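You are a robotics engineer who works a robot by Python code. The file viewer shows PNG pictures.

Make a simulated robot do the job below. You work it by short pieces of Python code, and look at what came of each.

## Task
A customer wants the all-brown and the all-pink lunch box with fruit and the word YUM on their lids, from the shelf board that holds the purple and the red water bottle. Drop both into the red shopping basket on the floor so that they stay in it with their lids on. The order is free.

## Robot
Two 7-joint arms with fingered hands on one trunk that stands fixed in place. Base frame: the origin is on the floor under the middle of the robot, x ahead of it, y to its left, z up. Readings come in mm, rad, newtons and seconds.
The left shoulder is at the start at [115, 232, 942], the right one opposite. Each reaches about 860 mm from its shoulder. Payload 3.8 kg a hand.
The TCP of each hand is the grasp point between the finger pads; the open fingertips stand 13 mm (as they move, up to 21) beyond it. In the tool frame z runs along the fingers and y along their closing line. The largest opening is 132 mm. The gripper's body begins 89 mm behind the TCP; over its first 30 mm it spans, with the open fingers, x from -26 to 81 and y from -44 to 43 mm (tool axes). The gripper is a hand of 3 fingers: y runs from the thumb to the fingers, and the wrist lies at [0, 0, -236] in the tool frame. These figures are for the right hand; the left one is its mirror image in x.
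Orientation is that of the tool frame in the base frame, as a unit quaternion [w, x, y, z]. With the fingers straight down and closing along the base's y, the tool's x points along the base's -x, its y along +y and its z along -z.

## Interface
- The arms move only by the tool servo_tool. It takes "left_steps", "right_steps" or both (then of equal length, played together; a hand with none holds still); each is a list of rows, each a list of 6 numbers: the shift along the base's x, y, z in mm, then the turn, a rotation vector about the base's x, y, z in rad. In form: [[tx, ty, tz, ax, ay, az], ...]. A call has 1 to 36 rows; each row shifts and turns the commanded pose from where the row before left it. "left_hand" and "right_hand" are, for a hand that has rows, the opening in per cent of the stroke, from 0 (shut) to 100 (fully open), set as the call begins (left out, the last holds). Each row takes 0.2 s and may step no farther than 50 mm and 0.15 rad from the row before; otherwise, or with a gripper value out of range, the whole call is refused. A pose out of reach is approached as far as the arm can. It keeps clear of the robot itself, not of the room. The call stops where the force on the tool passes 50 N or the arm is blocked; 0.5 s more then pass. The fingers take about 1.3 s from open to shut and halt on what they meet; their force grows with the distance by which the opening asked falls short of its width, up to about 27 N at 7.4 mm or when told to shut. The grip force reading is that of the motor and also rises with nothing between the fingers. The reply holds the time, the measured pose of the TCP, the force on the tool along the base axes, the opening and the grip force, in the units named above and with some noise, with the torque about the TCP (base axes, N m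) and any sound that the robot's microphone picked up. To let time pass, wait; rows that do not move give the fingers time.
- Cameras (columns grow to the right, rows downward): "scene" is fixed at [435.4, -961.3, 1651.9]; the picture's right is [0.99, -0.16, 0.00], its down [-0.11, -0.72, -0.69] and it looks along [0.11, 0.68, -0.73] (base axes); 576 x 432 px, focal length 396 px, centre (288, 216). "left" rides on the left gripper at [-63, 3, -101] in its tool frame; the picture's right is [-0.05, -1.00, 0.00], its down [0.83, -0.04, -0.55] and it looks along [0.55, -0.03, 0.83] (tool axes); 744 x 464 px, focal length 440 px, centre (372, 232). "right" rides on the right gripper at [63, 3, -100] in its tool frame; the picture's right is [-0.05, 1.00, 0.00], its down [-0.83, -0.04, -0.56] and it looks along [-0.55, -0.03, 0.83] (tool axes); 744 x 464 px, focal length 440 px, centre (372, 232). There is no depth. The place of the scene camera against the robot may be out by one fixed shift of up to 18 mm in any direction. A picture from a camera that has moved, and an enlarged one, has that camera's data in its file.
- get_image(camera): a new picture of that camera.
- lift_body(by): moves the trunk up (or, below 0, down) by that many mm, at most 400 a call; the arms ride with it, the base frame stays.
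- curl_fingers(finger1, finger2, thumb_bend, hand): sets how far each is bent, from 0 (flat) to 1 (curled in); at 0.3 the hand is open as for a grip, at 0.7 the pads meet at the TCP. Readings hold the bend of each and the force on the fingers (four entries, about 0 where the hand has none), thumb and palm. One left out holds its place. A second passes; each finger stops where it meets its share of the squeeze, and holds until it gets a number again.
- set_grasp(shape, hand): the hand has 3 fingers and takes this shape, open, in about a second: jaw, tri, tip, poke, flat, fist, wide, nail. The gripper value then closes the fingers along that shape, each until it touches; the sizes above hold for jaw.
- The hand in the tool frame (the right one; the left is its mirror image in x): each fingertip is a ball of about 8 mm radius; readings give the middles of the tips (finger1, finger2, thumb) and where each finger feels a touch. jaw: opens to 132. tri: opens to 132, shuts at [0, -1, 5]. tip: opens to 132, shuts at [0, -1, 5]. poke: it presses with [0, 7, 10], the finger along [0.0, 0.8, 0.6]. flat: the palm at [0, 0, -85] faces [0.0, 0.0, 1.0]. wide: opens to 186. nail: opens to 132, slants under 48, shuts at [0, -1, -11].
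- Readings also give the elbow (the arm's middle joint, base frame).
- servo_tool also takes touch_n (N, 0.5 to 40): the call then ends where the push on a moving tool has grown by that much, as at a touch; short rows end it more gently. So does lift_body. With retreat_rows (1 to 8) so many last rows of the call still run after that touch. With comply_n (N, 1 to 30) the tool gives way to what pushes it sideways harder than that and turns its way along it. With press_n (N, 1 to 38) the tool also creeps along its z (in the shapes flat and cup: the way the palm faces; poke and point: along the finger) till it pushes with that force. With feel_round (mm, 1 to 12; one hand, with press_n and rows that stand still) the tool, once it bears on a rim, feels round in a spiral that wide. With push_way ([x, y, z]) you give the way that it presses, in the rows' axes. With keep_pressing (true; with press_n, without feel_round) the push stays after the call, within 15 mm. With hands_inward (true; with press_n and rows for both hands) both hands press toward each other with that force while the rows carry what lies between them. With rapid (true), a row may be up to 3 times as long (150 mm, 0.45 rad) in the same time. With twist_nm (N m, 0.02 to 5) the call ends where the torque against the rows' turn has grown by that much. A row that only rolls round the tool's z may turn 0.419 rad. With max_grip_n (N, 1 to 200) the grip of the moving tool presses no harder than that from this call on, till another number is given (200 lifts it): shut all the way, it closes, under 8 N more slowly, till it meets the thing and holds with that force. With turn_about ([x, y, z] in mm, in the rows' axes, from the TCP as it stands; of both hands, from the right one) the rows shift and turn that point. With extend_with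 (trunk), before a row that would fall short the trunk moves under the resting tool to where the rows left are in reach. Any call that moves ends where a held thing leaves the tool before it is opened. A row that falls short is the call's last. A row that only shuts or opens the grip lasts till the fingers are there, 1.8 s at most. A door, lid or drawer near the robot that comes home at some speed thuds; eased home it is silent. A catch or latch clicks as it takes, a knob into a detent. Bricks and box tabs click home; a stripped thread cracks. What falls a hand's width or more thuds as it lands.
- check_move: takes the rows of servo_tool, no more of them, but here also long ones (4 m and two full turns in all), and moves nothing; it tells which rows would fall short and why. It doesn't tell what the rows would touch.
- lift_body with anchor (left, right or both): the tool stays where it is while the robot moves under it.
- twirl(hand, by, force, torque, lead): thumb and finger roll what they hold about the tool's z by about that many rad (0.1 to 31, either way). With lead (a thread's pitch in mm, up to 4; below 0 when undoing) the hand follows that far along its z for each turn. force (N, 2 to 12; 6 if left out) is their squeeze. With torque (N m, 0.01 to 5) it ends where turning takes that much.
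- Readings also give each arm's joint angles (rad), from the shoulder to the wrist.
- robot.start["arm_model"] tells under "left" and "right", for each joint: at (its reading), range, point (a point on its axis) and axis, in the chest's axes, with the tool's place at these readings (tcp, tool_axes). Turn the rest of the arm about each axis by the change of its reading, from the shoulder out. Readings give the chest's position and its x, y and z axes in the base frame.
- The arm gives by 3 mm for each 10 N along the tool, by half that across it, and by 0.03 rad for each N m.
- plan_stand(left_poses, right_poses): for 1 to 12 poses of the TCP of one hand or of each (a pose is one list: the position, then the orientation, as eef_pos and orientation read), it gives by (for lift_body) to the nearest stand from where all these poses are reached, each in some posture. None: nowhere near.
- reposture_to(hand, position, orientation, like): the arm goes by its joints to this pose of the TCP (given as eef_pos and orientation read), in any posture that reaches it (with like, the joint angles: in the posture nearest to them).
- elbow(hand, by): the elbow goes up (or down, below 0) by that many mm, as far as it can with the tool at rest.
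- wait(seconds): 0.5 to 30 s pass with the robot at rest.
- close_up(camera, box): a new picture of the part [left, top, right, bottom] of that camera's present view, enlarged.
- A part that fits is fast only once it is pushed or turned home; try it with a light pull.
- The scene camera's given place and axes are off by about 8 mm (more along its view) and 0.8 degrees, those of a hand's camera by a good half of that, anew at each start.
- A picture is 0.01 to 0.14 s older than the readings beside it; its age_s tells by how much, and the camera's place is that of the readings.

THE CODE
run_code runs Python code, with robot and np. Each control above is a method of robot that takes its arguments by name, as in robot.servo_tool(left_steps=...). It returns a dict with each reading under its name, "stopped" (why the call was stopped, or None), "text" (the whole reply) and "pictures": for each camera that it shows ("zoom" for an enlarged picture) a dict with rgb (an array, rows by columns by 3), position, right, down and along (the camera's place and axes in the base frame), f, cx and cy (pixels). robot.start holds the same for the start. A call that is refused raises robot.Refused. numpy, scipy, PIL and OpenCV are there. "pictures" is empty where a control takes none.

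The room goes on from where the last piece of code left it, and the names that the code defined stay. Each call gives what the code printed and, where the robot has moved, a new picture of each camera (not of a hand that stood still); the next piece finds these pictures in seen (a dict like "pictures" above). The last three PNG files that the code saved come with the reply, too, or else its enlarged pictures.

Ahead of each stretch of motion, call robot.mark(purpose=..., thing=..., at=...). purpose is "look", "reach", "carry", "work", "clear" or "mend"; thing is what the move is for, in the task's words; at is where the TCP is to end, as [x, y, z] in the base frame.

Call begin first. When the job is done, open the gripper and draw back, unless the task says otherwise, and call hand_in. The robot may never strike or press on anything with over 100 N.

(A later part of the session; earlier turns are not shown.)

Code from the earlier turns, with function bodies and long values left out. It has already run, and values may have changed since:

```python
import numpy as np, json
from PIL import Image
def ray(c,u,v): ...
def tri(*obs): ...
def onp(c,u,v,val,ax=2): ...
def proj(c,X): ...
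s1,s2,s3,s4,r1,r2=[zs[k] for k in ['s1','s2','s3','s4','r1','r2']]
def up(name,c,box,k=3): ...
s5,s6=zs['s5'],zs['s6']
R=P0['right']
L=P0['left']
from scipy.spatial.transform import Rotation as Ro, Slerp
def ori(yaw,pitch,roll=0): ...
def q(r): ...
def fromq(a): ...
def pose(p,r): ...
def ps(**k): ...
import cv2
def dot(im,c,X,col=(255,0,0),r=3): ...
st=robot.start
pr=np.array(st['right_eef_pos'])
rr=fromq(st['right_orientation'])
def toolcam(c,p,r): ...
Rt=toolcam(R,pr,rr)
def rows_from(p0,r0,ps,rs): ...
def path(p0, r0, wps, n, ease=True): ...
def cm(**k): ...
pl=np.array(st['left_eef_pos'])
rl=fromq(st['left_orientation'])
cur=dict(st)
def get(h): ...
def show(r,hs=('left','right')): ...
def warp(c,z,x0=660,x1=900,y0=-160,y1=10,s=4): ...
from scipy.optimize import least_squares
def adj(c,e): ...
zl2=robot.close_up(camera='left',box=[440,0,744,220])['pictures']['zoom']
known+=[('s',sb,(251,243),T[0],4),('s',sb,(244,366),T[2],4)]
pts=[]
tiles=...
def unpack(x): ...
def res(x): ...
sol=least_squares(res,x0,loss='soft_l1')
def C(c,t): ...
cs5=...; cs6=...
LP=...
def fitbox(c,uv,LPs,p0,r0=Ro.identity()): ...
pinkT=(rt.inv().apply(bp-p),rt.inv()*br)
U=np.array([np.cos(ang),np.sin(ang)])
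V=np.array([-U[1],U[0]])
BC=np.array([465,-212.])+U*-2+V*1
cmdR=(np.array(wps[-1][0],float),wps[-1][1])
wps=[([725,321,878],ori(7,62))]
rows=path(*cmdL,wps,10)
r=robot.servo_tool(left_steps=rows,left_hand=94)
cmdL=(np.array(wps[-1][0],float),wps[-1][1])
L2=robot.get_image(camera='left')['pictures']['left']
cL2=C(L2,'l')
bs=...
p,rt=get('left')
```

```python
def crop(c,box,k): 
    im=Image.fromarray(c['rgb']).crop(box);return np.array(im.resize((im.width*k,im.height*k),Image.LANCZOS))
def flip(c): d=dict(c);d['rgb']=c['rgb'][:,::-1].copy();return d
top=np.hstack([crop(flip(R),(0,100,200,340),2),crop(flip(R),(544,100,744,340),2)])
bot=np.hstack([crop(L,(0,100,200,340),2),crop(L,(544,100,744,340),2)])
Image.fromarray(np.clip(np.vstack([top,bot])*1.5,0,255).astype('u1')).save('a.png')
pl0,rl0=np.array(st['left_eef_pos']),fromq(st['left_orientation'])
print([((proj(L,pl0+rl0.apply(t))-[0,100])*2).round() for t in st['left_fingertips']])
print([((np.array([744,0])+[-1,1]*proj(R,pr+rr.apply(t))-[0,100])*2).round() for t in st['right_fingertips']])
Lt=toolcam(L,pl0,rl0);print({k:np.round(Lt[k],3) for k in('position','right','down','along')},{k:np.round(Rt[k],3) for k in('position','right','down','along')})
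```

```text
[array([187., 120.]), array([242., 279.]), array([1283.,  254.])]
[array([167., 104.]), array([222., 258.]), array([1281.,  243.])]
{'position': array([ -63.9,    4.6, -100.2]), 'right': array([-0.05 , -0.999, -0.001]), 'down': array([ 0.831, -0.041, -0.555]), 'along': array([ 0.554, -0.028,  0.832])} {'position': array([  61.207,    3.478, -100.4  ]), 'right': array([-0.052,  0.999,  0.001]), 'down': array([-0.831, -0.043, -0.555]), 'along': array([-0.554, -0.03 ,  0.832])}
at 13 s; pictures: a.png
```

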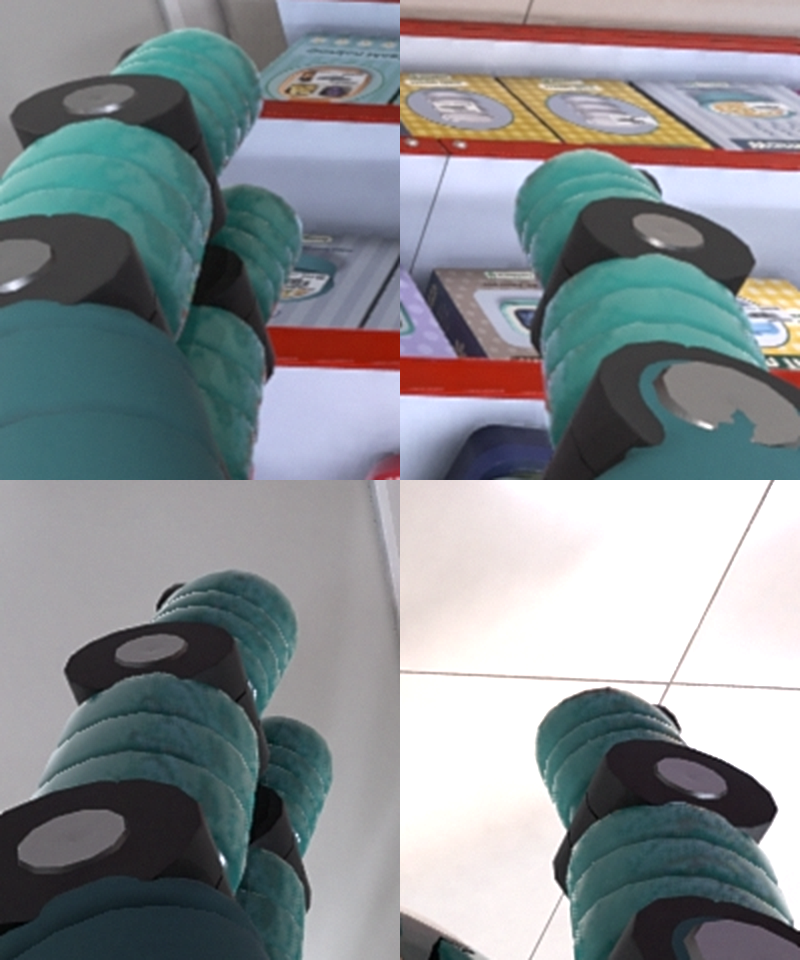

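```python
known=[k for k in known if k[0]=='s']
inw=lambda t:np.array(t)-[0,2*np.sign(t[1]),0]
known+=[('r',R,(649,146.5),pr+rr.apply(inw(st['right_fingertips'][0])),4),('r',R,(109,206),pr+rr.apply(inw(st['right_fingertips'][2])),4),
        ('l',L,(113,177.5),pl0+rl0.apply(inw(st['left_fingertips'][0])),4),('l',L,(646,234),pl0+rl0.apply(inw(st['left_fingertips'][2])),4)]
pts[4]=(pts[4][0],'lid',pts[4][2][:2])
nb=len(pts)
for a,b in bs: pts.append((tri((cL2,*a),(cs5,*b))[0],'free',[('l',L2,a,1),('s',s5,b,2)]))
pts.append((np.array([700,395,762.]),'free',[('l',L2,(231,227),1.5),('s',s5,(45,210),4)]))
tiles.append(('l',L2,(301,277),(1,1),1))
x0=np.r_[sol.x[:24],np.array([p[0] for p in pts]).ravel()]
sol=least_squares(res,x0,loss='soft_l1');E,g,zlid,zrim,Pp=unpack(sol.x)
print({k:v.round(2) for k,v in E.items()},g.round(3),zlid,zrim);print(Pp[[0,9,10,11,12]].round(1));print(Pp[nb:].round(1));print(np.round(sol.fun,1))
cL2=C(L2,'l')
for z in (800,804,808):
    a=[onp(cL2,u,v,z)[:2] for u,v in [(284,10),(284,170),(546,10),(536,170),(340,231),(480,233)]]
    d=(a[0]-a[1])/np.linalg.norm(a[0]-a[1])+(a[2]-a[3])/np.linalg.norm(a[2]-a[3]);d/=np.linalg.norm(d);n=np.array([-d[1],d[0]])
    mid=(a[0]+a[1]+a[2]+a[3])/4;front=mid+d*(((a[4]+a[5])/2-mid)@d)
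    print(z,'yaw',np.degrees(np.arctan2(d[1],d[0])).round(1),'width',((a[0]+a[1]-a[2]-a[3])/2@n).round(1),'front mid',front.round(1),'centre',(front+85*d).round(1))
```

```text
{'s': array([11.64,  2.97,  2.34, -0.77,  0.23,  0.9 ]), 'r': array([ 0.53,  1.83, -0.54, -0.31,  0.07, -0.25]), 'l': array([-2.82, -3.54, -1.38, -0.17,  0.01,  0.19])} [-9.96060e+01 -1.64027e+02  6.00437e+02 -3.00000e-03] 804.9140737816523 235.50068023628293
[[ 789.4  -76.5  804.9]
 [ 614.7 -197.1  235.4]
 [ 583.7 -120.5  235.7]
 [ 317.1 -223.8  235.6]
 [ 347.2 -301.8  235.3]]
[[741.4 341.1 809. ]
 [735.  341.  808.9]
 [731.3 320.7 808.8]
 [784.9 311.4 808.4]
 [795.3 314.1 808.6]
 [809.6 318.3 808.4]
 [701.7 396.2 759.3]]
[ 1.   0.2  0.2 -1.3  0.4  1.5  0.2  0.6 -0.1 -0.9  0.2 -0.7 -0.9 -1.2
 -0.3 -0.5  0.   0.6  0.  -0.3 -0.1  0.9  0.7 -0.1  0.2 -0.6 -0.4 -0.2
 -0.3  0.3  0.1 -0.5  0.1  1.3  0.5 -0.9 -1.1  0.7 -0.1  0.1  0.1 -0.
  0.   0.2 -0.1 -0.1  0.1 -0.1 -0.3 -0.1  0.2  0.1  0.   0.  -0.  -0.
  0.  -0.   0.1  0.3 -0.1 -0.2 -0.  -0.4  0.1  0.1 -0.3  4.8 -9.  -0.9
  0.8  0.2  0.3 -0.2 -0.2  0.2 -0.1 -0.  -0.1  0.   0.1 -0.   0.2  0.2
 -0.1 -0.  -0.1  0.4  0.  -0.2 -0.1 -0.1  0.1 -0.1  0.4  0.4  0.2 -0.2
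  0.1 -0.7  0.1  0.  -0.4  0.  -0.2 -0.2  0.1 -0.  -0.1  0.  -0.5  0.
  0.5 -0.   0.3  0.  -0.3 -0.   0.   0.   0.  -0.1  0.3  0.7  0.   0.
 -0.1 -0.2 -0.   0.  -0.1 -0.1  0.   0.1 -0.2 -0.5  0.2  0.  -0.1 -0.2
  0.1 -0.1  0.2  0.5  0.1  0.4 -0.8 -0.1  0.1  0.3  0.1 -1.6  1.3 -0.2
 -0.5  0.   0.3  0.1  2.6]
800 yaw 8.2 width 111.2 front mid [718.  306.8] centre [802.1 318.9]
804 yaw 8.2 width 108.9 front mid [718.4 307.3] centre [802.5 319.4]
808 yaw 8.2 width 106.6 front mid [718.7 307.8] centre [802.8 319.8]
at 13 s; pictures: none, as the robot has not moved
```

```python
robot.mark(purpose='reach',thing='brown lunch box',at=[790,319,798])
wps=[([777,317,828],ori(8.2,70))]
rows=path(*cmdL,wps,5)
r=robot.servo_tool(left_steps=rows);cmdL=(np.array(wps[-1][0],float),wps[-1][1]);show(r,['left'])
L3=robot.get_image(camera='left')['pictures']['left'];c=C(L3,'l');im=c['rgb'].copy()
d=np.array([np.cos(np.radians(8.2)),np.sin(np.radians(8.2)),0]);n=np.array([-d[1],d[0],0]);bc=np.array([802.6,319.5,804.5])
for s in np.arange(-60,61,10):
    for w in(-54,54):dot(im,c,bc+s*d+w*n,(0,255,0),1)
for a in np.arange(0,6.28,.15):dot(im,c,[822+37*np.cos(a),199.4+37*np.sin(a),765],(0,255,255),1)
p,rt=get('left')
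for t in cur['left_fingertips']:
    dot(im,c,p+rt.apply(t),(255,255,0),2);dot(im,c,np.array([790.5,319.3,798.5])+ori(8.2,71).apply(t),(255,0,0),3)
Image.fromarray(im).save('a.png')
```

```text
t 14.8 stopped None
left {'eef_pos': [777.4, 317.3, 827.3], 'orientation': [0.17, -0.071, 0.983, 0.013], 'contact_force': [0.2, -0.7, -1.1], 'moment': [-0.01, 0.01, -0.05], 'opening': 123.1, 'grasp_force': 0.0, 'shape': 'jaw', 'bend': [0.33, 0.33, 0.33], 'finger forces': [0.0, 0.0, 0.1, 0.0, 0.0, 0.1], 'fingertips': [[-12.2, 70.5, 4.6], [11.5, 69.9, 4.6], [0.7, -71.7, 3.8]], 'joint angles': [2.264, 1.002, -1.33, 0.775, -1.646, 1.435, -1.143], 'elbow': [409.3, 359.4, 993.2]}
  | left joints allow a turn about the tool's z of: [1.745, -4.014]
  | trunk travel left (down, up): [-225.0, 257.0]
  | chest position: [69.1, 0.1, 931.4]
  | chest axes: [[0.8015, 0.0001, -0.598], [0.0, 1.0, 0.0002], [0.598, -0.0001, 0.8015]]
at 15 s; pictures: scene, left, a.png
```

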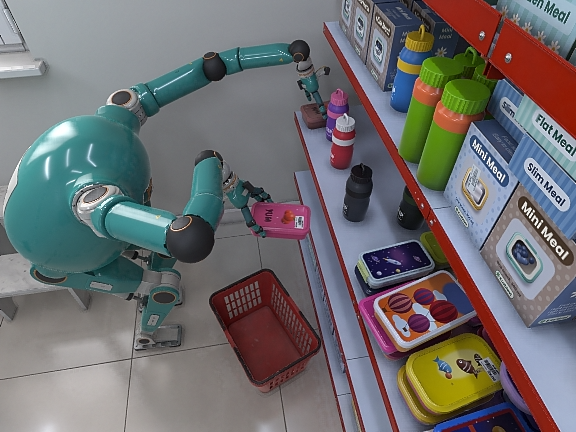

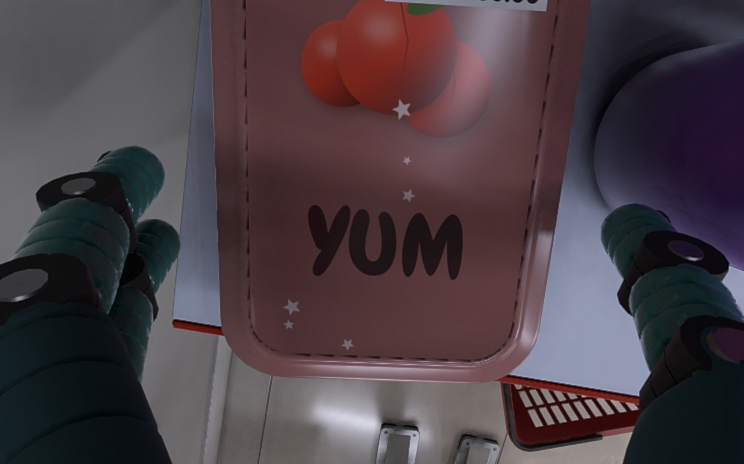

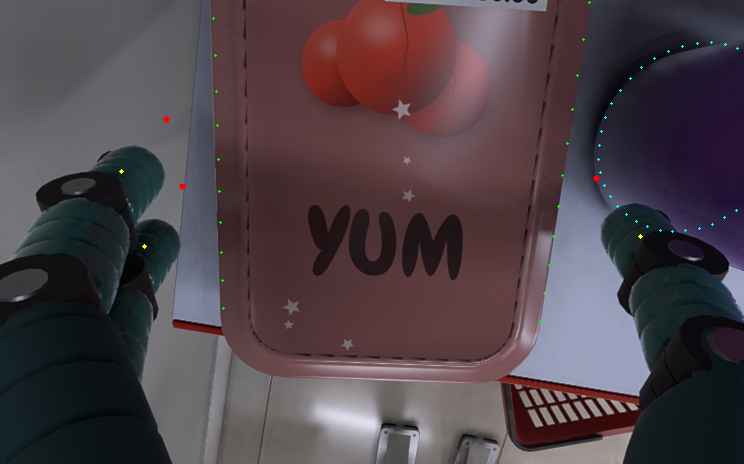

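```python
tg=(np.array([790.2,319,798.8]),ori(8.2,71))
dd=tg[0]-cmdL[0];rv=(tg[1]*cmdL[1].inv()).as_rotvec()
r=robot.servo_tool(left_steps=[[*(dd*w),*(rv*w)] for w in(.35,.3,.22,.13)],touch_n=4)
show(r,['left']);cmdL=tg
if r['stopped'] is None:
    r=robot.servo_tool(left_steps=[[0]*6],left_hand=0,max_grip_n=200)
    show(r,['left'])
zz=robot.close_up(camera='scene',box=[270,70,380,153])
```

```text
t 16.6 stopped None
left {'eef_pos': [788.3, 318.3, 798.0], 'orientation': [0.167, -0.072, 0.983, 0.009], 'contact_force': [0.1, 0.0, 0.3], 'moment': [-0.03, -0.02, 0.02], 'opening': 123.1, 'grasp_force': 0.1, 'shape': 'jaw', 'bend': [0.33, 0.33, 0.33], 'finger forces': [0.0, 0.0, 0.0, 0.0, 0.1, 0.0], 'fingertips': [[-12.2, 70.5, 4.6], [11.5, 69.9, 4.6], [0.7, -71.7, 3.8]], 'joint angles': [2.225, 0.939, -1.326, 0.658, -1.641, 1.391, -1.201], 'elbow': [420.6, 341.5, 980.8]}
  | left joints allow a turn about the tool's z of: [1.745, -4.189]
  | trunk travel left (down, up): [-225.0, 257.0]
  | chest position: [69.0, 0.2, 931.4]
  | chest axes: [[0.8015, 0.0, -0.598], [0.0, 1.0, 0.0], [0.598, 0.0, 0.8015]]
t 17.9 stopped None
left {'eef_pos': [788.3, 318.4, 798.3], 'orientation': [0.169, -0.072, 0.983, 0.01], 'contact_force': [-0.8, 0.4, -0.2], 'mean force': [-0.13, 0.07, 0.05], 'moment': [0.0, -0.04, -0.02], 'opening': 102.8, 'grasp_force': 26.6, 'shape': 'jaw', 'bend': [0.39, 0.41, 0.38], 'finger forces': [10.0, 9.2, 0.0, 0.1, 19.6, 0.1], 'fingertips': [[-11.8, 58.8, 4.9], [12.6, 57.2, 5.4], [0.1, -62.4, 3.4]], 'touch': [[-11.7, 53.5, 3.3], [11.1, 53.6, -4.0], [0.6, -55.9, -1.3]], 'joint angles': [2.225, 0.941, -1.326, 0.66, -1.641, 1.391, -1.199], 'elbow': [415.1, 344.0, 979.8]}
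  | left joints allow a turn about the tool's z of: [1.745, -4.189]
  | trunk travel left (down, up): [-225.0, 257.0]
  | chest position: [69.1, 0.2, 931.4]
  | chest axes: [[0.8015, 0.0, -0.598], [0.0, 1.0, 0.0], [0.598, 0.0, 0.8015]]
at 18 s; pictures: scene, left, 097_zoom.png
```

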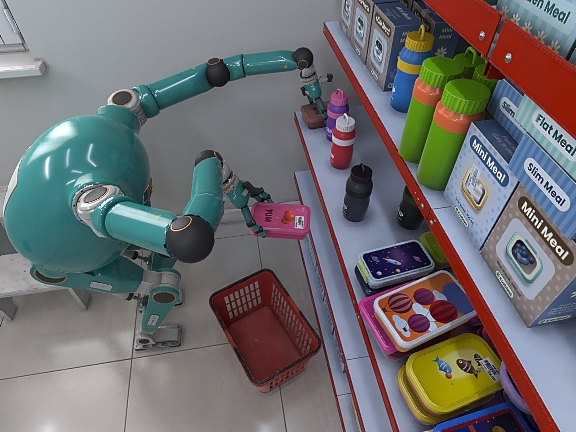

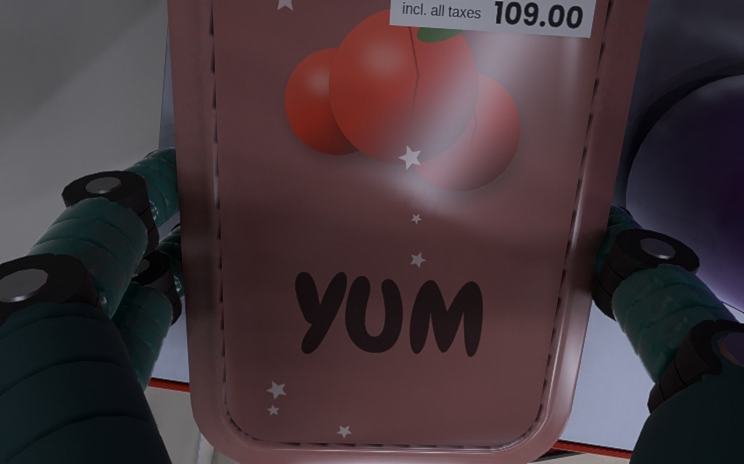

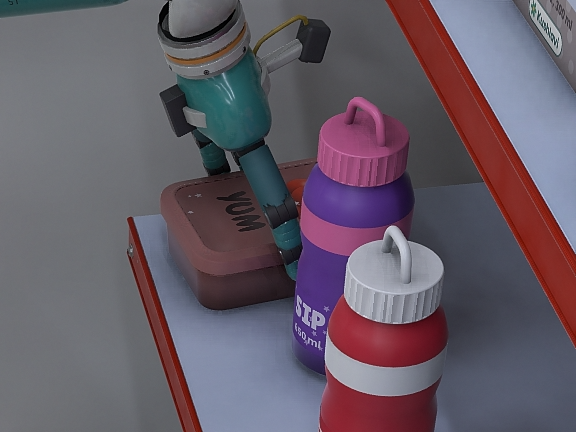

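```python
def elbow_maxy(p,r):
    W=p+r.apply([0,0,-236]);Sh=np.array([115,232,942.]);a=W-Sh;D=np.linalg.norm(a);a/=D
    s=(323.8**2-299.1**2+D*D)/(2*D);return (Sh+s*a)[1]+np.sqrt(max(323.8**2-s*s,0))*np.sqrt(1-a[1]**2)
robot.mark(purpose='carry',thing='brown lunch box',at=[428,-118,55])
first=[[0,0,3,0,0,0],[-3,0,8,0,0,0],[-12,-1.7,10,0,0,0],[-24,-3.5,6,0,0,0]]
p1=cmdL[0]+np.sum(first,0)[:3]
wps=[([690,303,830],ori(7,71)),([645,275,830],ori(3,71)),([590,200,822],ori(-5,71)),([540,110,785],ori(-15,71))]
rest=path(p1,cmdL[1],wps,9,ease=False)
last=np.array(rest[-1]);rest=rest[:-1]+[list(last*.68),list(last*.32)]
rows=first+rest
p,rt=cmdL
for w in rows:
    p=p+w[:3];rt=Ro.from_rotvec(w[3:])*rt;print(p.round(),round(elbow_maxy(p,rt)),(p+rt.apply(ori(0,71).inv().apply([99,-54,0]))).round())
t=cm(left_steps=rows);print(t)
if t.startswith('every row'):
    r=robot.servo_tool(left_steps=rows);cmdL=(np.array(wps[-1][0],float),wps[-1][1]);show(r)
```

```text
[790. 319. 802.] 335 [896. 280. 802.]
[787. 319. 810.] 339 [893. 280. 810.]
[775. 317. 820.] 358 [881. 278. 820.]
[751. 314. 826.] 388 [857. 274. 826.]
[715. 310. 829.] 422 [821. 269. 829.]
[682. 300. 830.] 443 [787. 258. 830.]
[652. 281. 830.] 456 [754. 233. 830.]
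[628. 257. 829.] 459 [727. 204. 829.]
[607. 227. 826.] 457 [704. 169. 826.]
[588. 197. 822.] 450 [682. 134. 822.]
[571. 168. 813.] 442 [661. 100. 813.]
[555. 139. 801.] 430 [640.  66. 801.]
[545. 119. 790.] 420 [628.  43. 790.]
[540. 110. 785.] 415 [622.  32. 785.]
every row is in reach
left fingertips at the last pose, as now bent (base frame): [[568.0, 164.0, 784.0], [546.0, 167.0, 776.0], [526.0, 52.0, 781.0]]
t 21.3 stopped None
left {'eef_pos': [539.9, 109.9, 784.7], 'orientation': [0.164, 0.13, 0.978, -0.023], 'contact_force': [-0.6, 0.0, -0.8], 'moment': [-0.01, 0.03, 0.01], 'opening': 99.4, 'grasp_force': 27.1, 'shape': 'jaw', 'bend': [0.39, 0.41, 0.4], 'finger forces': [14.5, 14.1, 0.1, 0.0, 29.9, 0.1], 'fingertips': [[-11.8, 58.8, 4.9], [12.2, 56.2, 4.1], [-0.3, -61.3, 4.8]], 'touch': [[-11.9, 54.2, 4.5], [10.7, 53.5, -5.7], [-0.7, -56.1, -2.3]], 'joint angles': [2.204, 1.194, -1.283, 2.054, -1.663, 1.443, -0.452], 'elbow': [377.1, 415.0, 997.0]}
right {'eef_pos': [506.7, -187.6, 794.8], 'orientation': [0.298, 0.116, 0.947, -0.039], 'contact_force': [0.8, 0.1, -1.5], 'moment': [0.01, 0.03, -0.02], 'opening': 95.5, 'grasp_force': 26.5, 'shape': 'jaw', 'bend': [0.43, 0.4, 0.4], 'finger forces': [13.8, 14.5, 0.0, 0.0, 29.8, 0.0], 'fingertips': [[12.4, 53.1, 4.7], [-11.7, 57.6, 5.5], [0.4, -59.9, 3.7]], 'touch': [[9.6, 53.0, -5.9], [-11.2, 52.7, 5.2], [-0.3, -54.3, -3.3]], 'joint angles': [2.442, 1.36, -1.592, 2.421, 1.216, -1.525, 0.286], 'elbow': [336.7, -444.8, 1043.7]}
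  | left joints allow a turn about the tool's z of: [2.443, -3.491]
  | trunk travel left (down, up): [-225.0, 257.0]
  | chest position: [67.9, 0.7, 935.1]
  | chest axes: [[0.8033, -0.0001, -0.5955], [0.0, 1.0, -0.0001], [0.5955, 0.0, 0.8033]]
at 21 s; pictures: scene, left
```

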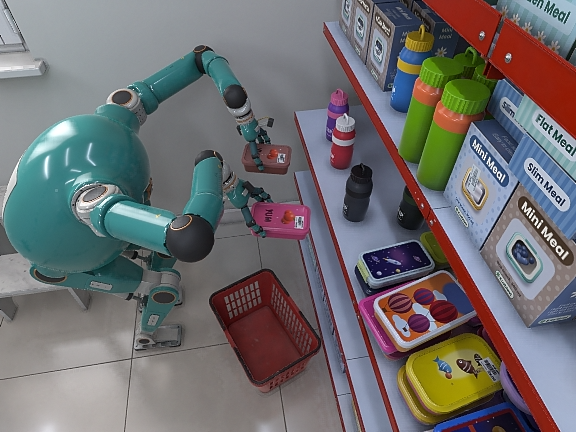

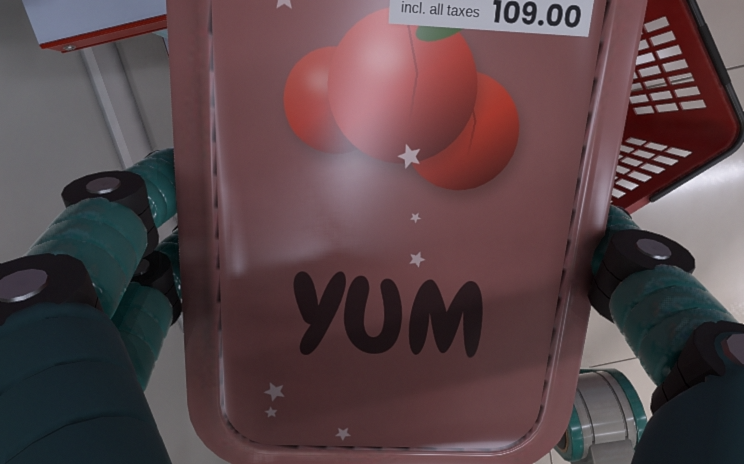

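```python
sd_=robot.close_up(camera='scene',box=[0,200,200,350])['pictures']['zoom']
Image.fromarray(crop(L,(170,220,450,464),3)).save('b.png');Image.fromarray(cv2.resize(sd_['rgb'],None,fx=1.6,fy=1.6,interpolation=cv2.INTER_CUBIC)).save('a.png')
print(cur['text'][-400:])
```

```text
: [[9.6, 53.0, -5.9], [-11.2, 52.7, 5.2], [-0.3, -54.3, -3.3]]
right_joint angles: [2.442, 1.36, -1.592, 2.421, 1.216, -1.525, 0.286]
right_elbow: [336.7, -444.8, 1043.7]
left joints allow a turn about the tool's z of: [2.443, -3.491]
trunk travel left (down, up): [-225.0, 257.0]
chest position: [67.9, 0.7, 935.1]
chest axes: [[0.8033, -0.0001, -0.5955], [0.0, 1.0, -0.0001], [0.5955, 0.0, 0.8033]]
at 21 s; pictures: b.png, a.png
```

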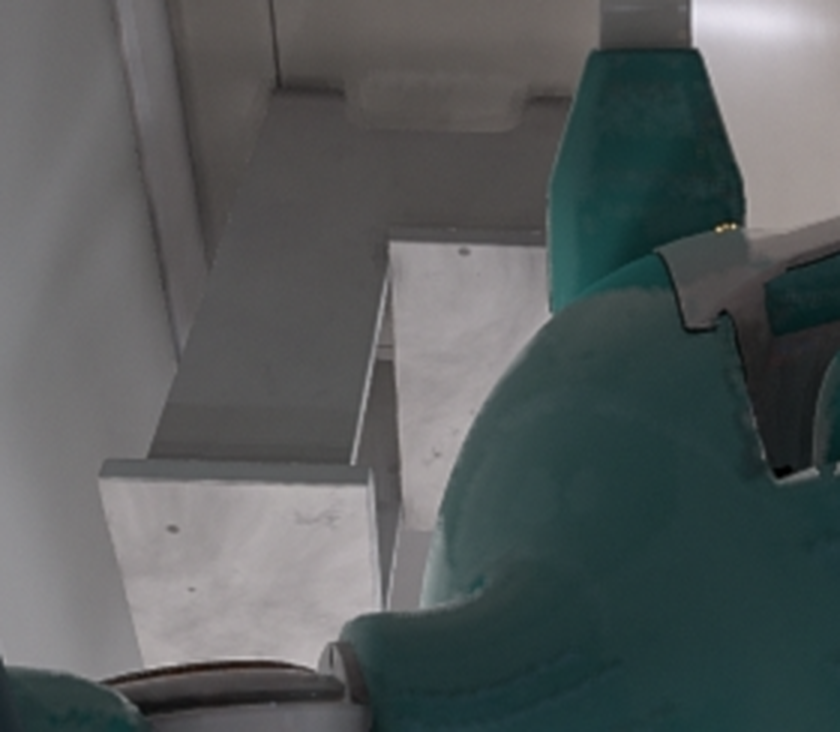

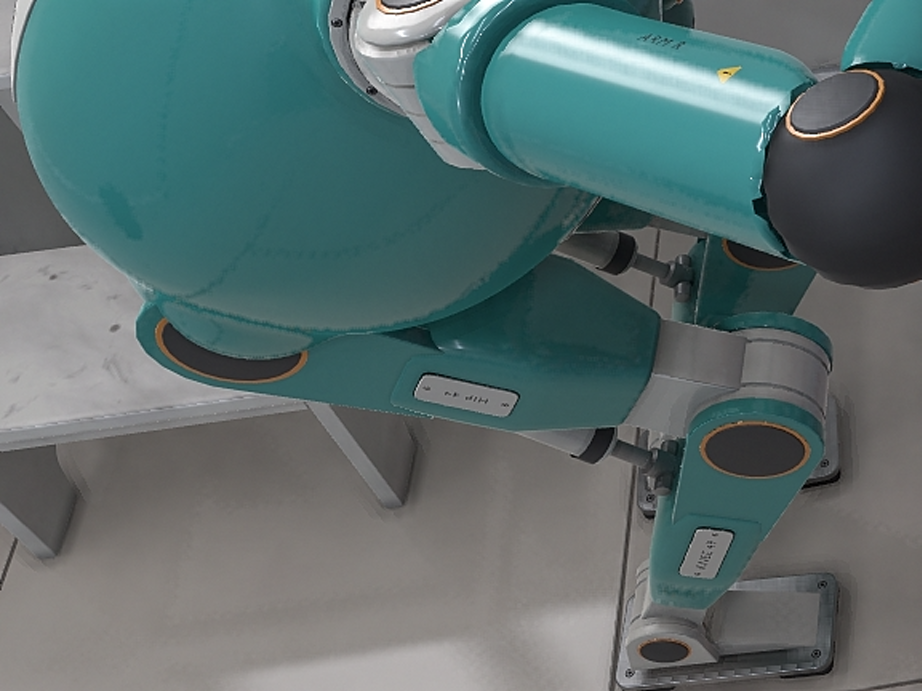

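```python
cL=C(L,'l');csd=C(sd_,'s')
base=onp(cL,262,250,0);print('panel base',base,onp(csd,398/1.6,507/1.6,0))
for n,(u,v) in dict(lowstep=(300,300),topstepL=(203,379),topstepR=(293,381)).items(): print(n,onp(cL,u,v,base[0]+15,0))
yb=onp(csd,398/1.6,507/1.6,0)[1]
print('low step top front edge',onp(csd,200/1.6,405/1.6,yb-15,1))
for y in(-130,-160,-190): print(y,'hip',onp(csd,230/1.6,345/1.6,y,1),'hip back',onp(csd,137/1.6,330/1.6,y,1),'knee',onp(csd,755/1.6,450/1.6,y,1),'ankle',onp(csd,663/1.6,650/1.6,y,1))
print('torso back',onp(csd,15/1.6,90/1.6,0,1),onp(csd,70/1.6,235/1.6,0,1))
```

```text
panel base [-329.7  441.7    0. ] [-334.8  109.5    0. ]
lowstep [-314.7  293.8  232.9]
topstepL [-314.7  466.1  486.9]
topstepR [-314.7  275.2  485.5]
low step top front edge [-417.6   94.5  236.4]
-130 hip [-186.8 -130.   599.1] hip back [-233.7 -130.   629.1] knee [ 115.8 -130.   373. ] ankle [ -37.6 -130.    69.3]
-160 hip [-164.  -160.   636.9] hip back [-209.2 -160.   665.8] knee [ 127.7 -160.   418.8] ankle [ -20.2 -160.   126.1]
-190 hip [-141.2 -190.   674.6] hip back [-184.7 -190.   702.5] knee [ 139.6 -190.   464.7] ankle [  -2.8 -190.   182.9]
torso back [-292.7    0.   740.8] [-331.2    0.   589.6]
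at 21 s; pictures: none, as the robot has not moved
```

```python
def B(u,v,z): return np.array([*(BC+u*U+v*V),z])
YB=-68.3
robot.mark(purpose='carry',thing='pink lunch box',at=[float(a) for a in B(43,0,47).round()])
wps=[(B(25,0,555),ori(-52,56))]
rows=path(*cmdR,wps,8);t=cm(right_steps=rows);print(wps[0][0],t)
print(ps(right_poses=[pose(B(25,0,330),ori(-52,56)),pose(B(28,0,230),ori(YB,54)),pose(B(43,0,45),ori(YB,54))],left_poses=[pose(B(-101,0,62),ori(YB,76))]))
if t.startswith('every row'):
    r=robot.servo_tool(right_steps=rows);cmdR=wps[-1];show(r,['right'])
    if r['stopped'] is None:
        r=robot.lift_body(by=-222);show(r)
```

```text
[ 474.43330799 -233.00030239  555.        ] every row is in reach
right fingertips at the last pose, as now bent (base frame): [[512.0, -195.0, 544.0], [528.0, -207.0, 558.0], [429.0, -272.0, 552.0]]
by: -200.0
t 23.5 stopped None
right {'eef_pos': [475.4, -234.1, 555.9], 'orientation': [0.263, 0.419, 0.859, -0.128], 'contact_force': [-0.8, 0.2, -0.7], 'moment': [0.04, 0.03, -0.02], 'opening': 95.4, 'grasp_force': 26.9, 'shape': 'jaw', 'bend': [0.43, 0.4, 0.4], 'finger forces': [13.3, 14.8, 0.0, 0.0, 29.5, 0.1], 'fingertips': [[12.4, 53.1, 4.7], [-11.7, 57.6, 5.5], [0.4, -59.9, 3.7]], 'touch': [[10.4, 53.3, -5.6], [-11.2, 53.1, 4.8], [0.1, -55.0, -2.8]], 'joint angles': [1.943, 1.026, -1.803, 2.161, 0.86, -1.632, 1.084], 'elbow': [397.2, -391.1, 894.2]}
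  | right joints allow a turn about the tool's z of: [2.269, -4.363]
  | trunk travel left (down, up): [-225.0, 257.0]
  | chest position: [70.0, 0.1, 929.0]
  | chest axes: [[0.8001, 0.0, -0.5999], [0.0, 1.0, -0.0001], [0.5999, 0.0001, 0.8001]]
t 26.7 stopped None
left {'eef_pos': [540.3, 110.1, 563.6], 'orientation': [0.163, 0.129, 0.978, -0.024], 'contact_force': [-0.1, 1.0, -0.2], 'moment': [0.01, 0.0, 0.01], 'opening': 99.3, 'grasp_force': 27.0, 'shape': 'jaw', 'bend': [0.39, 0.41, 0.4], 'finger forces': [14.6, 14.2, 0.0, 0.1, 29.7, 0.1], 'fingertips': [[-11.8, 58.8, 4.9], [12.2, 56.2, 4.1], [-0.3, -61.3, 4.8]], 'touch': [[-11.7, 54.2, 4.0], [10.9, 53.5, -4.6], [0.0, -56.4, -2.8]], 'joint angles': [2.049, 1.131, -0.789, 2.26, -1.737, 1.82, -0.325], 'elbow': [447.1, 410.4, 681.3]}
right {'eef_pos': [476.0, -233.5, 334.3], 'orientation': [0.261, 0.419, 0.86, -0.128], 'contact_force': [0.4, -0.9, -0.5], 'moment': [-0.01, 0.02, 0.0], 'opening': 95.6, 'grasp_force': 26.9, 'shape': 'jaw', 'bend': [0.43, 0.4, 0.4], 'finger forces': [13.0, 15.0, 0.0, 0.0, 29.4, 0.1], 'fingertips': [[12.4, 53.1, 4.7], [-11.7, 57.6, 5.5], [0.4, -59.9, 3.7]], 'touch': [[9.8, 52.9, -6.1], [-10.9, 52.9, 4.8], [-0.2, -54.3, -2.6]], 'joint angles': [1.611, 1.073, -1.3, 2.346, 0.627, -2.011, 0.937], 'elbow': [399.6, -430.4, 562.7]}
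  | trunk travel left (down, up): [-3.0, 479.0]
  | chest position: [131.7, -0.2, 711.4]
  | chest axes: [[0.6744, 0.0, -0.7384], [0.0, 1.0, 0.0], [0.7384, 0.0, 0.6744]]
at 27 s; pictures: scene, right, left
```

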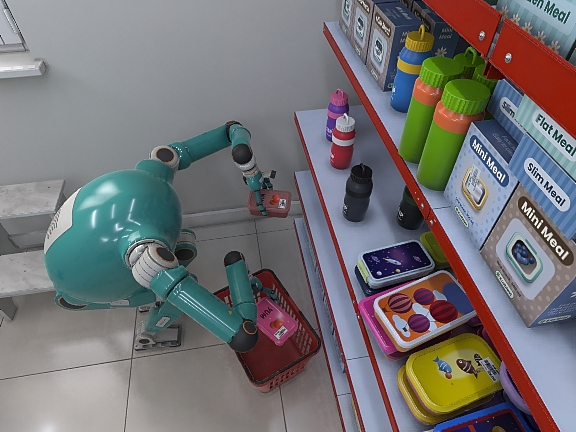

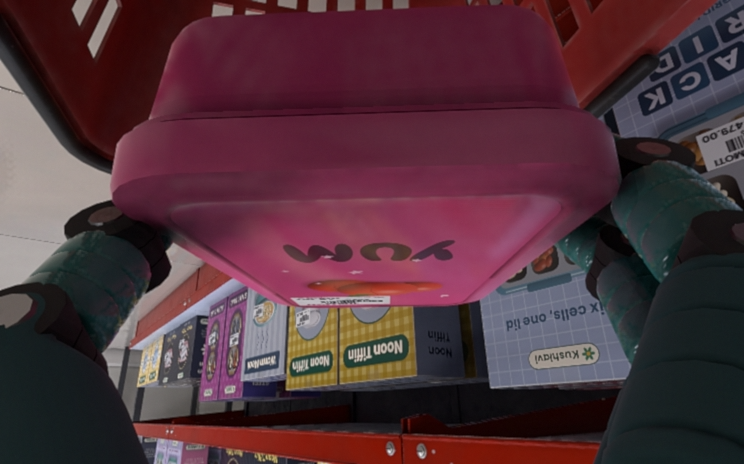

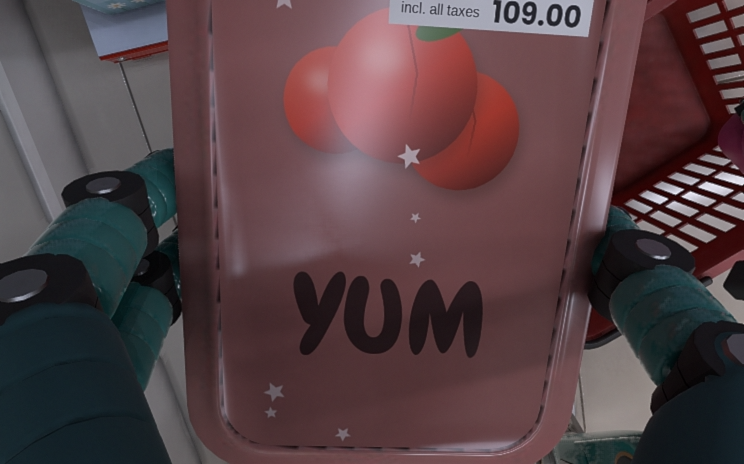

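```python
zg=robot.close_up(camera='right',box=[220,170,520,357])['pictures']['zoom']
s10=robot.close_up(camera='scene',box=[190,240,360,400])['pictures']['zoom']
p,rt=get('right')
print([proj(C(zg,'r'),p+rt.apply(pinkT[0])+(rt*pinkT[1]).apply(a)).round() for a in LP])
```

```text
[array([335., 267.]), array([163., 265.]), array([553., 335.]), array([244., 300.]), array([266., 224.]), array([482., 233.]), array([196., 362.])]
at 27 s; pictures: 108_zoom.png, 109_zoom.png
```

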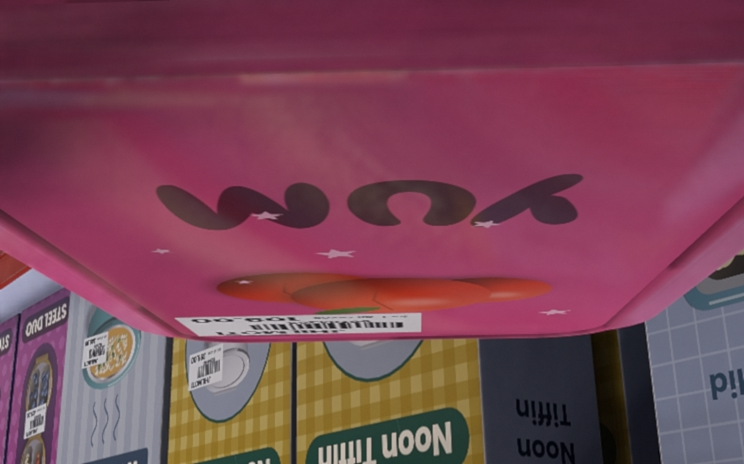

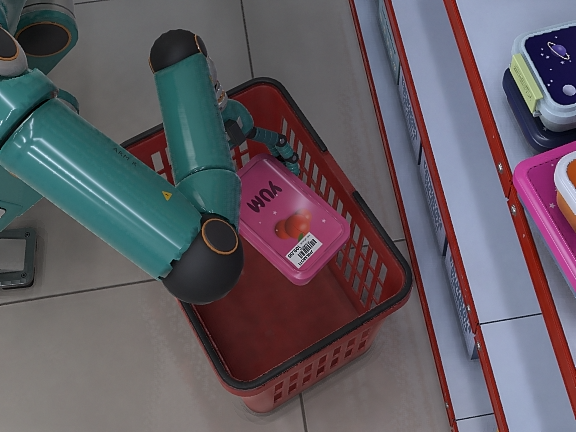

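```python
p,rt=get('right')
bp,br,e=fitbox(C(zg,'r'),[(336,254),(162,252),(554,312),(244,282),(265,216),(486,224),(198,334)],LP,p+rt.apply(pinkT[0]),rt*pinkT[1])
print(bp,br.as_euler('ZYX',degrees=True),e)
pinkT=(rt.inv().apply(bp-p),rt.inv()*br)
cs3,cr2,czl2=C(s3,'s'),C(r2,'r'),C(zl2,'l')
uv=lambda X:np.array([(X[:2]-BC)@U,(X[:2]-BC)@V,X[2]]).round(1)
print('rim',[uv(onp(cs3,u,v,236)) for u,v in [(125,110),(260,44),(265,383),(425,290),(148,222),(346,119)]],[uv(onp(cr2,u,v,236)) for u,v in [(55,0),(215,270),(682,0)]],uv(onp(czl2,135,0,236)))
print('floor',[uv(onp(cs3,u,v,5)) for u,v in [(200,186),(265,154)]],[uv(onp(cr2,u,v,5)) for u,v in [(200,0),(282,155)]])
print('floor corner',tri((cs3,281,152),(cr2,598,20)))
def boxpose(p,rt,T): return p+rt.apply(T[0]),rt*T[1]
for pit in (50,52,54):
    P_=B(43,0,50);b,rb=boxpose(P_,ori(YB,pit),pinkT)
    print(pit,'centre',uv(b),rb.as_euler('ZYX',degrees=True).round(1),'far lid',uv(b+rb.apply([85,0,-8])),'far bottom',uv(b+rb.apply([74,0,-45])),'near bottom',uv(b+rb.apply([-74,0,-45])))
```

```text
[ 500.84798254 -265.99251393  338.78901626] [-51.64717262   4.7540424    0.84179553] 1.0508824154937884
rim [array([-213.8, -104.9,  236. ]), array([-212.2,  107.2,  236. ]), array([ 211.4, -118.8,  236. ]), array([216.6, 103.8, 236. ]), array([ -45.2, -148.9,  236. ]), array([-40.8, 147.8, 236. ])] [array([ 212.9, -109.7,  236. ]), array([214.2, 113. , 236. ]), array([-209.8,   83.4,  236. ])] [-214.1   14.9  236. ]
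floor [array([-178.3,  -31.7,    5. ]), array([-174.1,   79.7,    5. ])] [array([173.4, -63.9,   5. ]), array([173.9,  87.5,   5. ])]
floor corner (array([501.5, -26.4,  18.2]), [1.9, 1.9])
50 centre [83.2 -0.4 58.9] [-68.   -1.4   0.9] far lid [168.4   0.2  53. ] far bottom [158.3   0.7  15.8] near bottom [10.3 -0.2 12. ]
52 centre [83.5 -0.4 57.5] [-68.    0.6   0.9] far lid [168.4   0.2  48.6] far bottom [157.    0.7  11.8] near bottom [ 9.  -0.2 13.2]
54 centre [83.7 -0.4 56.1] [-68.    2.6   0.9] far lid [168.3   0.2  44.3] far bottom [155.6   0.7   7.8] near bottom [ 7.8 -0.2 14.4]
at 27 s; pictures: none, as the robot has not moved
```

```python
cmdR=(cmdR[0]+[0,0,-222],cmdR[1]);p,rt=get('right');print(p-cmdR[0])
wps=[(B(30,0,235),ori(-65,53)),(B(39,0,130),ori(YB,52)),(B(44,0,68),ori(YB,52))]
rows=path(*cmdR,wps,9);t=cm(right_steps=rows+[[0,0,-30,0,0,0]]);print(t)
if t.startswith('every row'):
    r=robot.servo_tool(right_steps=rows);cmdR=wps[-1];show(r,['right']);p,rt=get('right');print(uv(p),(rt*cmdR[1].inv()).as_rotvec().round(3))
    if r['stopped'] is None and np.linalg.norm(p-cmdR[0])<6 and np.linalg.norm(r['right_contact_force'])<3:
        r=robot.servo_tool(right_steps=[[0,0,-5,0,0,0]]*3+[[0,0,-3,0,0,0]]*6,touch_n=2.5);show(r,['right']);p,rt=get('right');print(uv(p))
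s11=robot.close_up(camera='scene',box=[190,240,360,400])['pictures']['zoom']
```

```text
[ 1.56669201 -0.49969761  1.3       ]
every row is in reach
right fingertips at the last pose, as now bent (base frame): [[529.0, -225.0, 27.0], [540.0, -241.0, 42.0], [427.0, -275.0, 35.0]]
t 29.0 stopped None
right {'eef_pos': [480.2, -249.2, 68.1], 'orientation': [0.27, 0.529, 0.783, -0.183], 'contact_force': [-0.3, -0.2, -0.9], 'moment': [0.05, 0.05, -0.02], 'opening': 95.2, 'grasp_force': 27.3, 'shape': 'jaw', 'bend': [0.43, 0.4, 0.4], 'finger forces': [13.0, 15.1, 0.0, 0.1, 29.0, 0.0], 'fingertips': [[12.4, 53.1, 4.7], [-11.7, 57.6, 5.5], [0.4, -59.9, 3.7]], 'touch': [[10.1, 53.4, -6.3], [-10.7, 53.0, 5.0], [0.1, -55.1, -2.6]], 'joint angles': [1.417, 0.651, -1.536, 1.337, 0.403, -1.506, 1.121], 'elbow': [363.7, -331.5, 451.4]}
  | right joints allow a turn about the tool's z of: [2.793, -4.538]
  | trunk travel left (down, up): [-3.0, 479.0]
  | chest position: [131.8, -0.2, 711.8]
  | chest axes: [[0.674, 0.0, -0.7387], [0.0, 1.0, 0.0], [0.7387, 0.0, 0.674]]
[42.2 -0.6 68.1] [-0.002  0.     0.003]
t 31.5 stopped stopped in row 9 (right hand): the force on the tool changed by as much as was asked; the commanded pose now lies on the row's line, as far along as the tool got
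right {'eef_pos': [482.5, -250.3, 37.6], 'orientation': [0.27, 0.529, 0.783, -0.183], 'contact_force': [0.2, 0.1, -0.7], 'moment': [0.02, 0.02, 0.05], 'opening': 95.2, 'grasp_force': 26.9, 'shape': 'jaw', 'bend': [0.43, 0.4, 0.4], 'finger forces': [14.6, 13.5, 0.1, 0.0, 28.6, 0.0], 'fingertips': [[12.4, 53.1, 4.7], [-11.7, 57.6, 5.5], [0.4, -59.9, 3.7]], 'touch': [[9.4, 53.1, -6.0], [-11.4, 53.1, 5.1], [0.1, -54.9, -2.6]], 'joint angles': [1.393, 0.574, -1.534, 1.169, 0.382, -1.415, 1.096], 'elbow': [356.8, -311.5, 435.1]}
  | right joints allow a turn about the tool's z of: [2.793, -4.538]
  | trunk travel left (down, up): [-3.0, 478.0]
  | chest position: [131.8, -0.2, 711.8]
  | chest axes: [[0.6741, 0.0, -0.7387], [0.0, 1.0, 0.0], [0.7387, 0.0, 0.6741]]
  | stopped in row 9 (right hand): the force on the tool changed by as much as was asked; the commanded pose now lies on the row's line, as far along as the tool got
[44.1  1.1 37.6]
at 32 s; pictures: scene, right, 113_zoom.png
```

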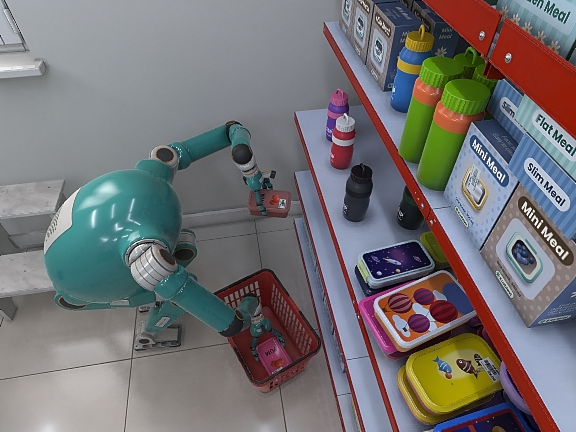

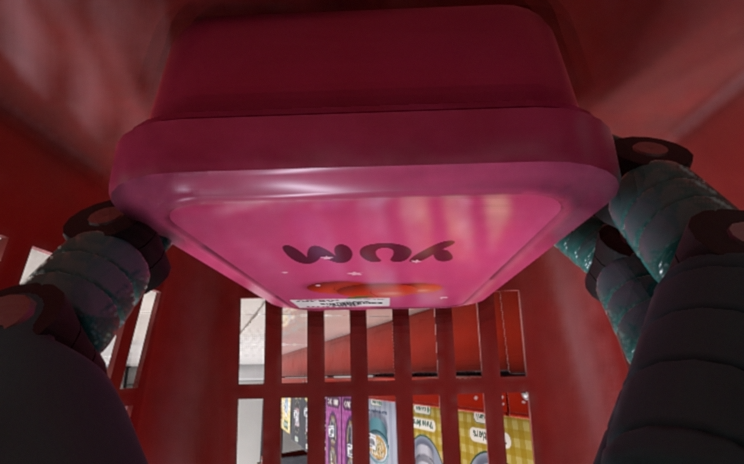

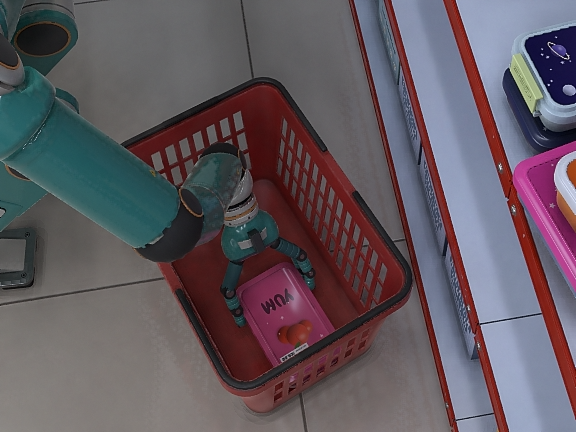

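```python
p,rt=get('right');cmdR=(p,cmdR[1])
park=(np.array([490,-420,335.]),ori(-42,55))
robot.mark(purpose='clear',thing='pink lunch box',at=[490,-420,335])
wps=[(B(32,0,85),ori(YB,53)),(B(35,0,190),ori(-66,54)),(B(70,-5,290),ori(-58,55)),park]
rows=[[0]*6]+path(*cmdR,wps,13)
p,rt=cmdR
for w in rows:
    p=p+w[:3];rt=Ro.from_rotvec(w[3:])*rt;print(uv(p),uv(p+rt.apply([0,-83,10])),uv(p+rt.apply([20,83,10])),uv(p+rt.apply([90,0,-120])))
t=cm(right_steps=rows);print(t)
if t.startswith('every row'):
    r=robot.servo_tool(right_steps=rows,right_hand=96);cmdR=park;show(r,['right'])
s12=robot.close_up(camera='scene',box=[190,240,360,400])['pictures']['zoom']
```

```text
[44.1  1.1 37.6] [ 50.2 -81.9  29.7] [34.5 84.1 17.4] [-100.7    1.1   76.8]
[38.6  0.6 53. ] [ 44.7 -82.4  45.1] [28.9 83.6 32.9] [-106.     0.6   93. ]
[32.1  0.  80.8] [ 38.2 -83.   72.8] [22.2 83.  60.7] [-112.     0.   122.2]
[ 32.3   0.  116.3] [ 39.3 -82.9 108.3] [21.2 82.9 96.3] [-111.6   -1.7  158.7]
[ 33.3   0.  152.3] [ 41.3 -82.8 144.3] [ 21.   82.7 132.4] [-110.3   -3.7  195.6]
[ 34.9   0.  187.7] [ 44.  -82.7 179.6] [ 21.3  82.5 167.9] [-108.4   -5.6  231.9]
[ 4.080e+01 -2.000e-01  2.253e+02] [ 53.6 -82.4 217.2] [ 23.4  81.6 205.5] [-101.8  -12.2  270.3]
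[ 53.5  -1.4 262.8] [ 70.1 -83.  254.6] [ 32.3  79.5 243. ] [-88.1 -20.1 308.6]
[ 69.4  -4.8 289.3] [ 89.7 -85.5 281.2] [ 44.2  75.  269.7] [-70.9 -30.1 336. ]
[ 89.6 -11.5 305.5] [115.2 -90.6 297.4] [ 59.3  66.5 285.9] [-48.7 -45.8 352.2]
[118.  -21.6 319.6] [148.7 -98.8 311.4] [ 82.5  54.3 299.9] [-17.8 -65.  366.2]
[153.1 -34.7 329.8] [ 188.9 -109.7  321.6] [112.7  38.6 310.2] [ 20.5 -87.  376.5]
[185.2 -47.  334.3] [ 224.9 -120.1  326.1] [141.   24.  314.6] [  55.5 -106.4  381. ]
[204.5 -54.7 335. ] [ 246.4 -126.5  326.8] [158.2  15.  315.3] [  76.7 -117.8  381.7]
every row is in reach
right fingertips at the last pose, as now bent (base frame): [[520.0, -376.0, 324.0], [538.0, -386.0, 338.0], [451.0, -467.0, 331.0]]
t 35.7 stopped None
right {'eef_pos': [487.6, -419.9, 333.8], 'orientation': [0.28, 0.342, 0.89, -0.108], 'contact_force': [0.6, -0.4, 0.0], 'moment': [0.01, 0.02, -0.01], 'opening': 126.6, 'grasp_force': 0.1, 'shape': 'jaw', 'bend': [0.32, 0.32, 0.31], 'finger forces': [0.1, 0.1, 0.0, 0.1, 0.0, 0.0], 'fingertips': [[12.4, 70.8, 5.1], [-11.5, 70.7, 5.2], [-0.1, -72.4, 4.1]], 'joint angles': [1.506, 1.775, -1.429, 2.381, 0.438, -1.269, 0.648], 'elbow': [280.7, -542.6, 707.9]}
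  | right joints allow a turn about the tool's z of: [2.443, -3.665]
  | trunk travel left (down, up): [-3.0, 478.0]
  | chest position: [130.6, -1.2, 708.9]
  | chest axes: [[0.675, 0.0, -0.7378], [-0.0001, 1.0, 0.0], [0.7378, 0.0001, 0.675]]
at 36 s; pictures: scene, right, 117_zoom.png
```

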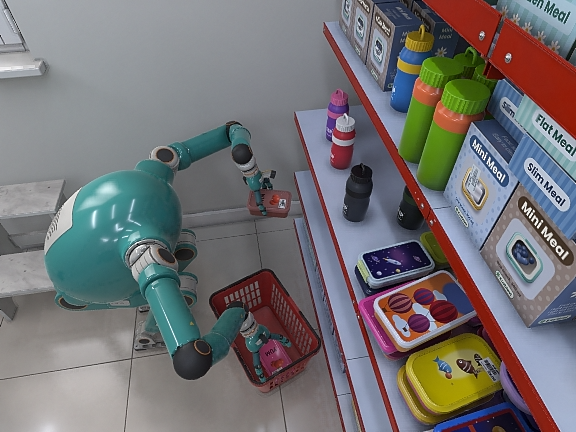

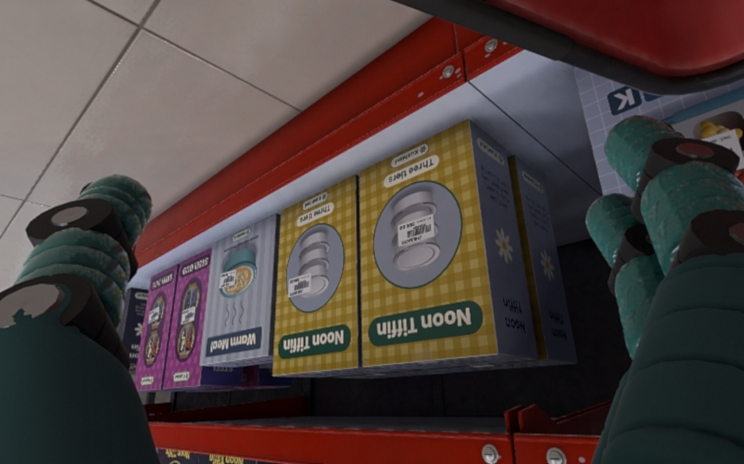

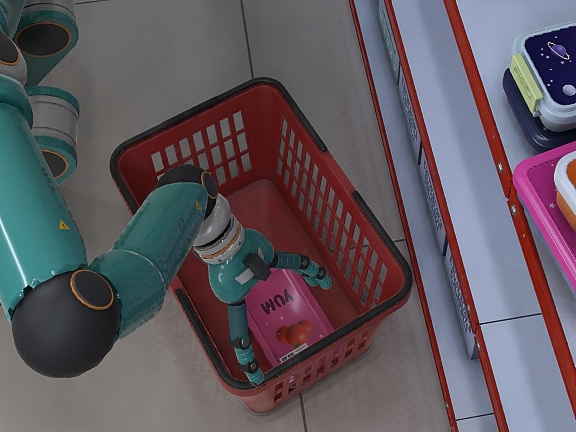

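```python
cs11=C(s11,'s');print('pink near edge',[uv(onp(cs11,u,v,42)) for u,v in [(250,279),(280,265)]],'sides',uv(onp(cs11,252,325,40)),uv(onp(cs11,320,303,40)))
BP=ori(8.2,90).inv()*ori(0,90)
LB=Ro.from_euler('z',-8.2,degrees=True).apply(Pp[nb:nb+6]-[802.6,319.5,808.7])
Lc=robot.get_image(camera='left')['pictures']['left']
r=robot.check_move(left_steps=[[0]*6])
p,rt=get('left')
bp,br,e=fitbox(C(Lc,'l'),[(275,391),(271,412),(343,434),(416,259),(415,217),(409,156)],LB,p+[14,-3,10],Ro.from_euler('z',-15,degrees=True))
print(p,bp,br.as_euler('ZYX',degrees=True),e)
p0_,r0_=np.array([788.3,318.4,798.3]),fromq([0.169,-0.072,0.983,0.01])
brownT=(r0_.inv().apply(np.array([802.6,319.5,808.7])-p0_),r0_.inv()*Ro.from_euler('z',8.2,degrees=True))
b,rb=boxpose(p,rt,brownT);print(b,rb.as_euler('ZYX',degrees=True))
cmdL=(cmdL[0]+[0,0,-222],cmdL[1]);print(p-cmdL[0])
for pit in (77,79,81):
    P_=B(-106,0,56);b,rb=boxpose(P_,ori(YB,pit),brownT)
    print(pit,'centre',uv(b),rb.as_euler('ZYX',degrees=True).round(1),'far lid',uv(b+rb.apply([85,0,-4])),'near lid',uv(b+rb.apply([-85,0,-8])),'far bottom',uv(b+rb.apply([74,0,-49])),'near bottom',uv(b+rb.apply([-74,0,-49])),'wrist',uv(P_+ori(YB,pit).apply([0,0,-236])))
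    wps=[([490,10,470],ori(-38,73)),(B(-92,0,320),ori(-63,77)),(B(-98,0,200),ori(YB,pit)),(B(-106,0,52),ori(YB,pit))]
    print(cm(left_steps=path(*cmdL,wps,16)))
```

```text
pink near edge [array([ -4.4, -18.4,  42. ]), array([ 0.1, 33.5, 42. ])] sides [ 61.1 -51.   40. ] [86.  55.7 40. ]
[540.4 111.2 563. ] [553.57562677 104.25271127 572.84485194] [-15.13849056   1.15740757  -0.48426821] 0.8750620210221314
[554.05153642 106.489711   573.26200424] [-15.1900395    0.54401643   0.09854797]
[0.4 1.2 0. ]
77 centre [-90.6  -1.   64.7] [-68.4   6.5   0.3] far lid [-6.6 -1.2 51.1] near lid [-176.    -0.8   66.4] far bottom [-22.6  -1.    7.7] near bottom [-169.7   -0.6   24.4] wrist [-159.1    0.   286. ]
every row is in reach
left fingertips at the last pose, as now bent (base frame): [[486.0, -100.0, 50.0], [475.0, -80.0, 44.0], [370.0, -133.0, 48.0]]
79 centre [-90.3  -1.   64.2] [-68.4   8.5   0.2] far lid [-6.8 -1.2 47.7] near lid [-175.6   -0.8   68.8] far bottom [-24.4  -1.    4.8] near bottom [-170.7   -0.6   26.6] wrist [-151.     0.   287.7]
every row is in reach
left fingertips at the last pose, as now bent (base frame): [[486.0, -100.0, 49.0], [475.0, -79.0, 45.0], [370.0, -133.0, 48.0]]
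81 centre [-90.   -1.   63.6] [-68.4  10.5   0.2] far lid [-7.2 -1.2 44.2] near lid [-175.1   -0.8   71.2] far bottom [-26.2  -1.    2. ] near bottom [-171.7   -0.6   28.9] wrist [-142.9    0.   289.1]
every row is in reach
left fingertips at the last pose, as now bent (base frame): [[486.0, -100.0, 49.0], [475.0, -79.0, 45.0], [370.0, -133.0, 48.0]]
at 36 s; pictures: scene
```

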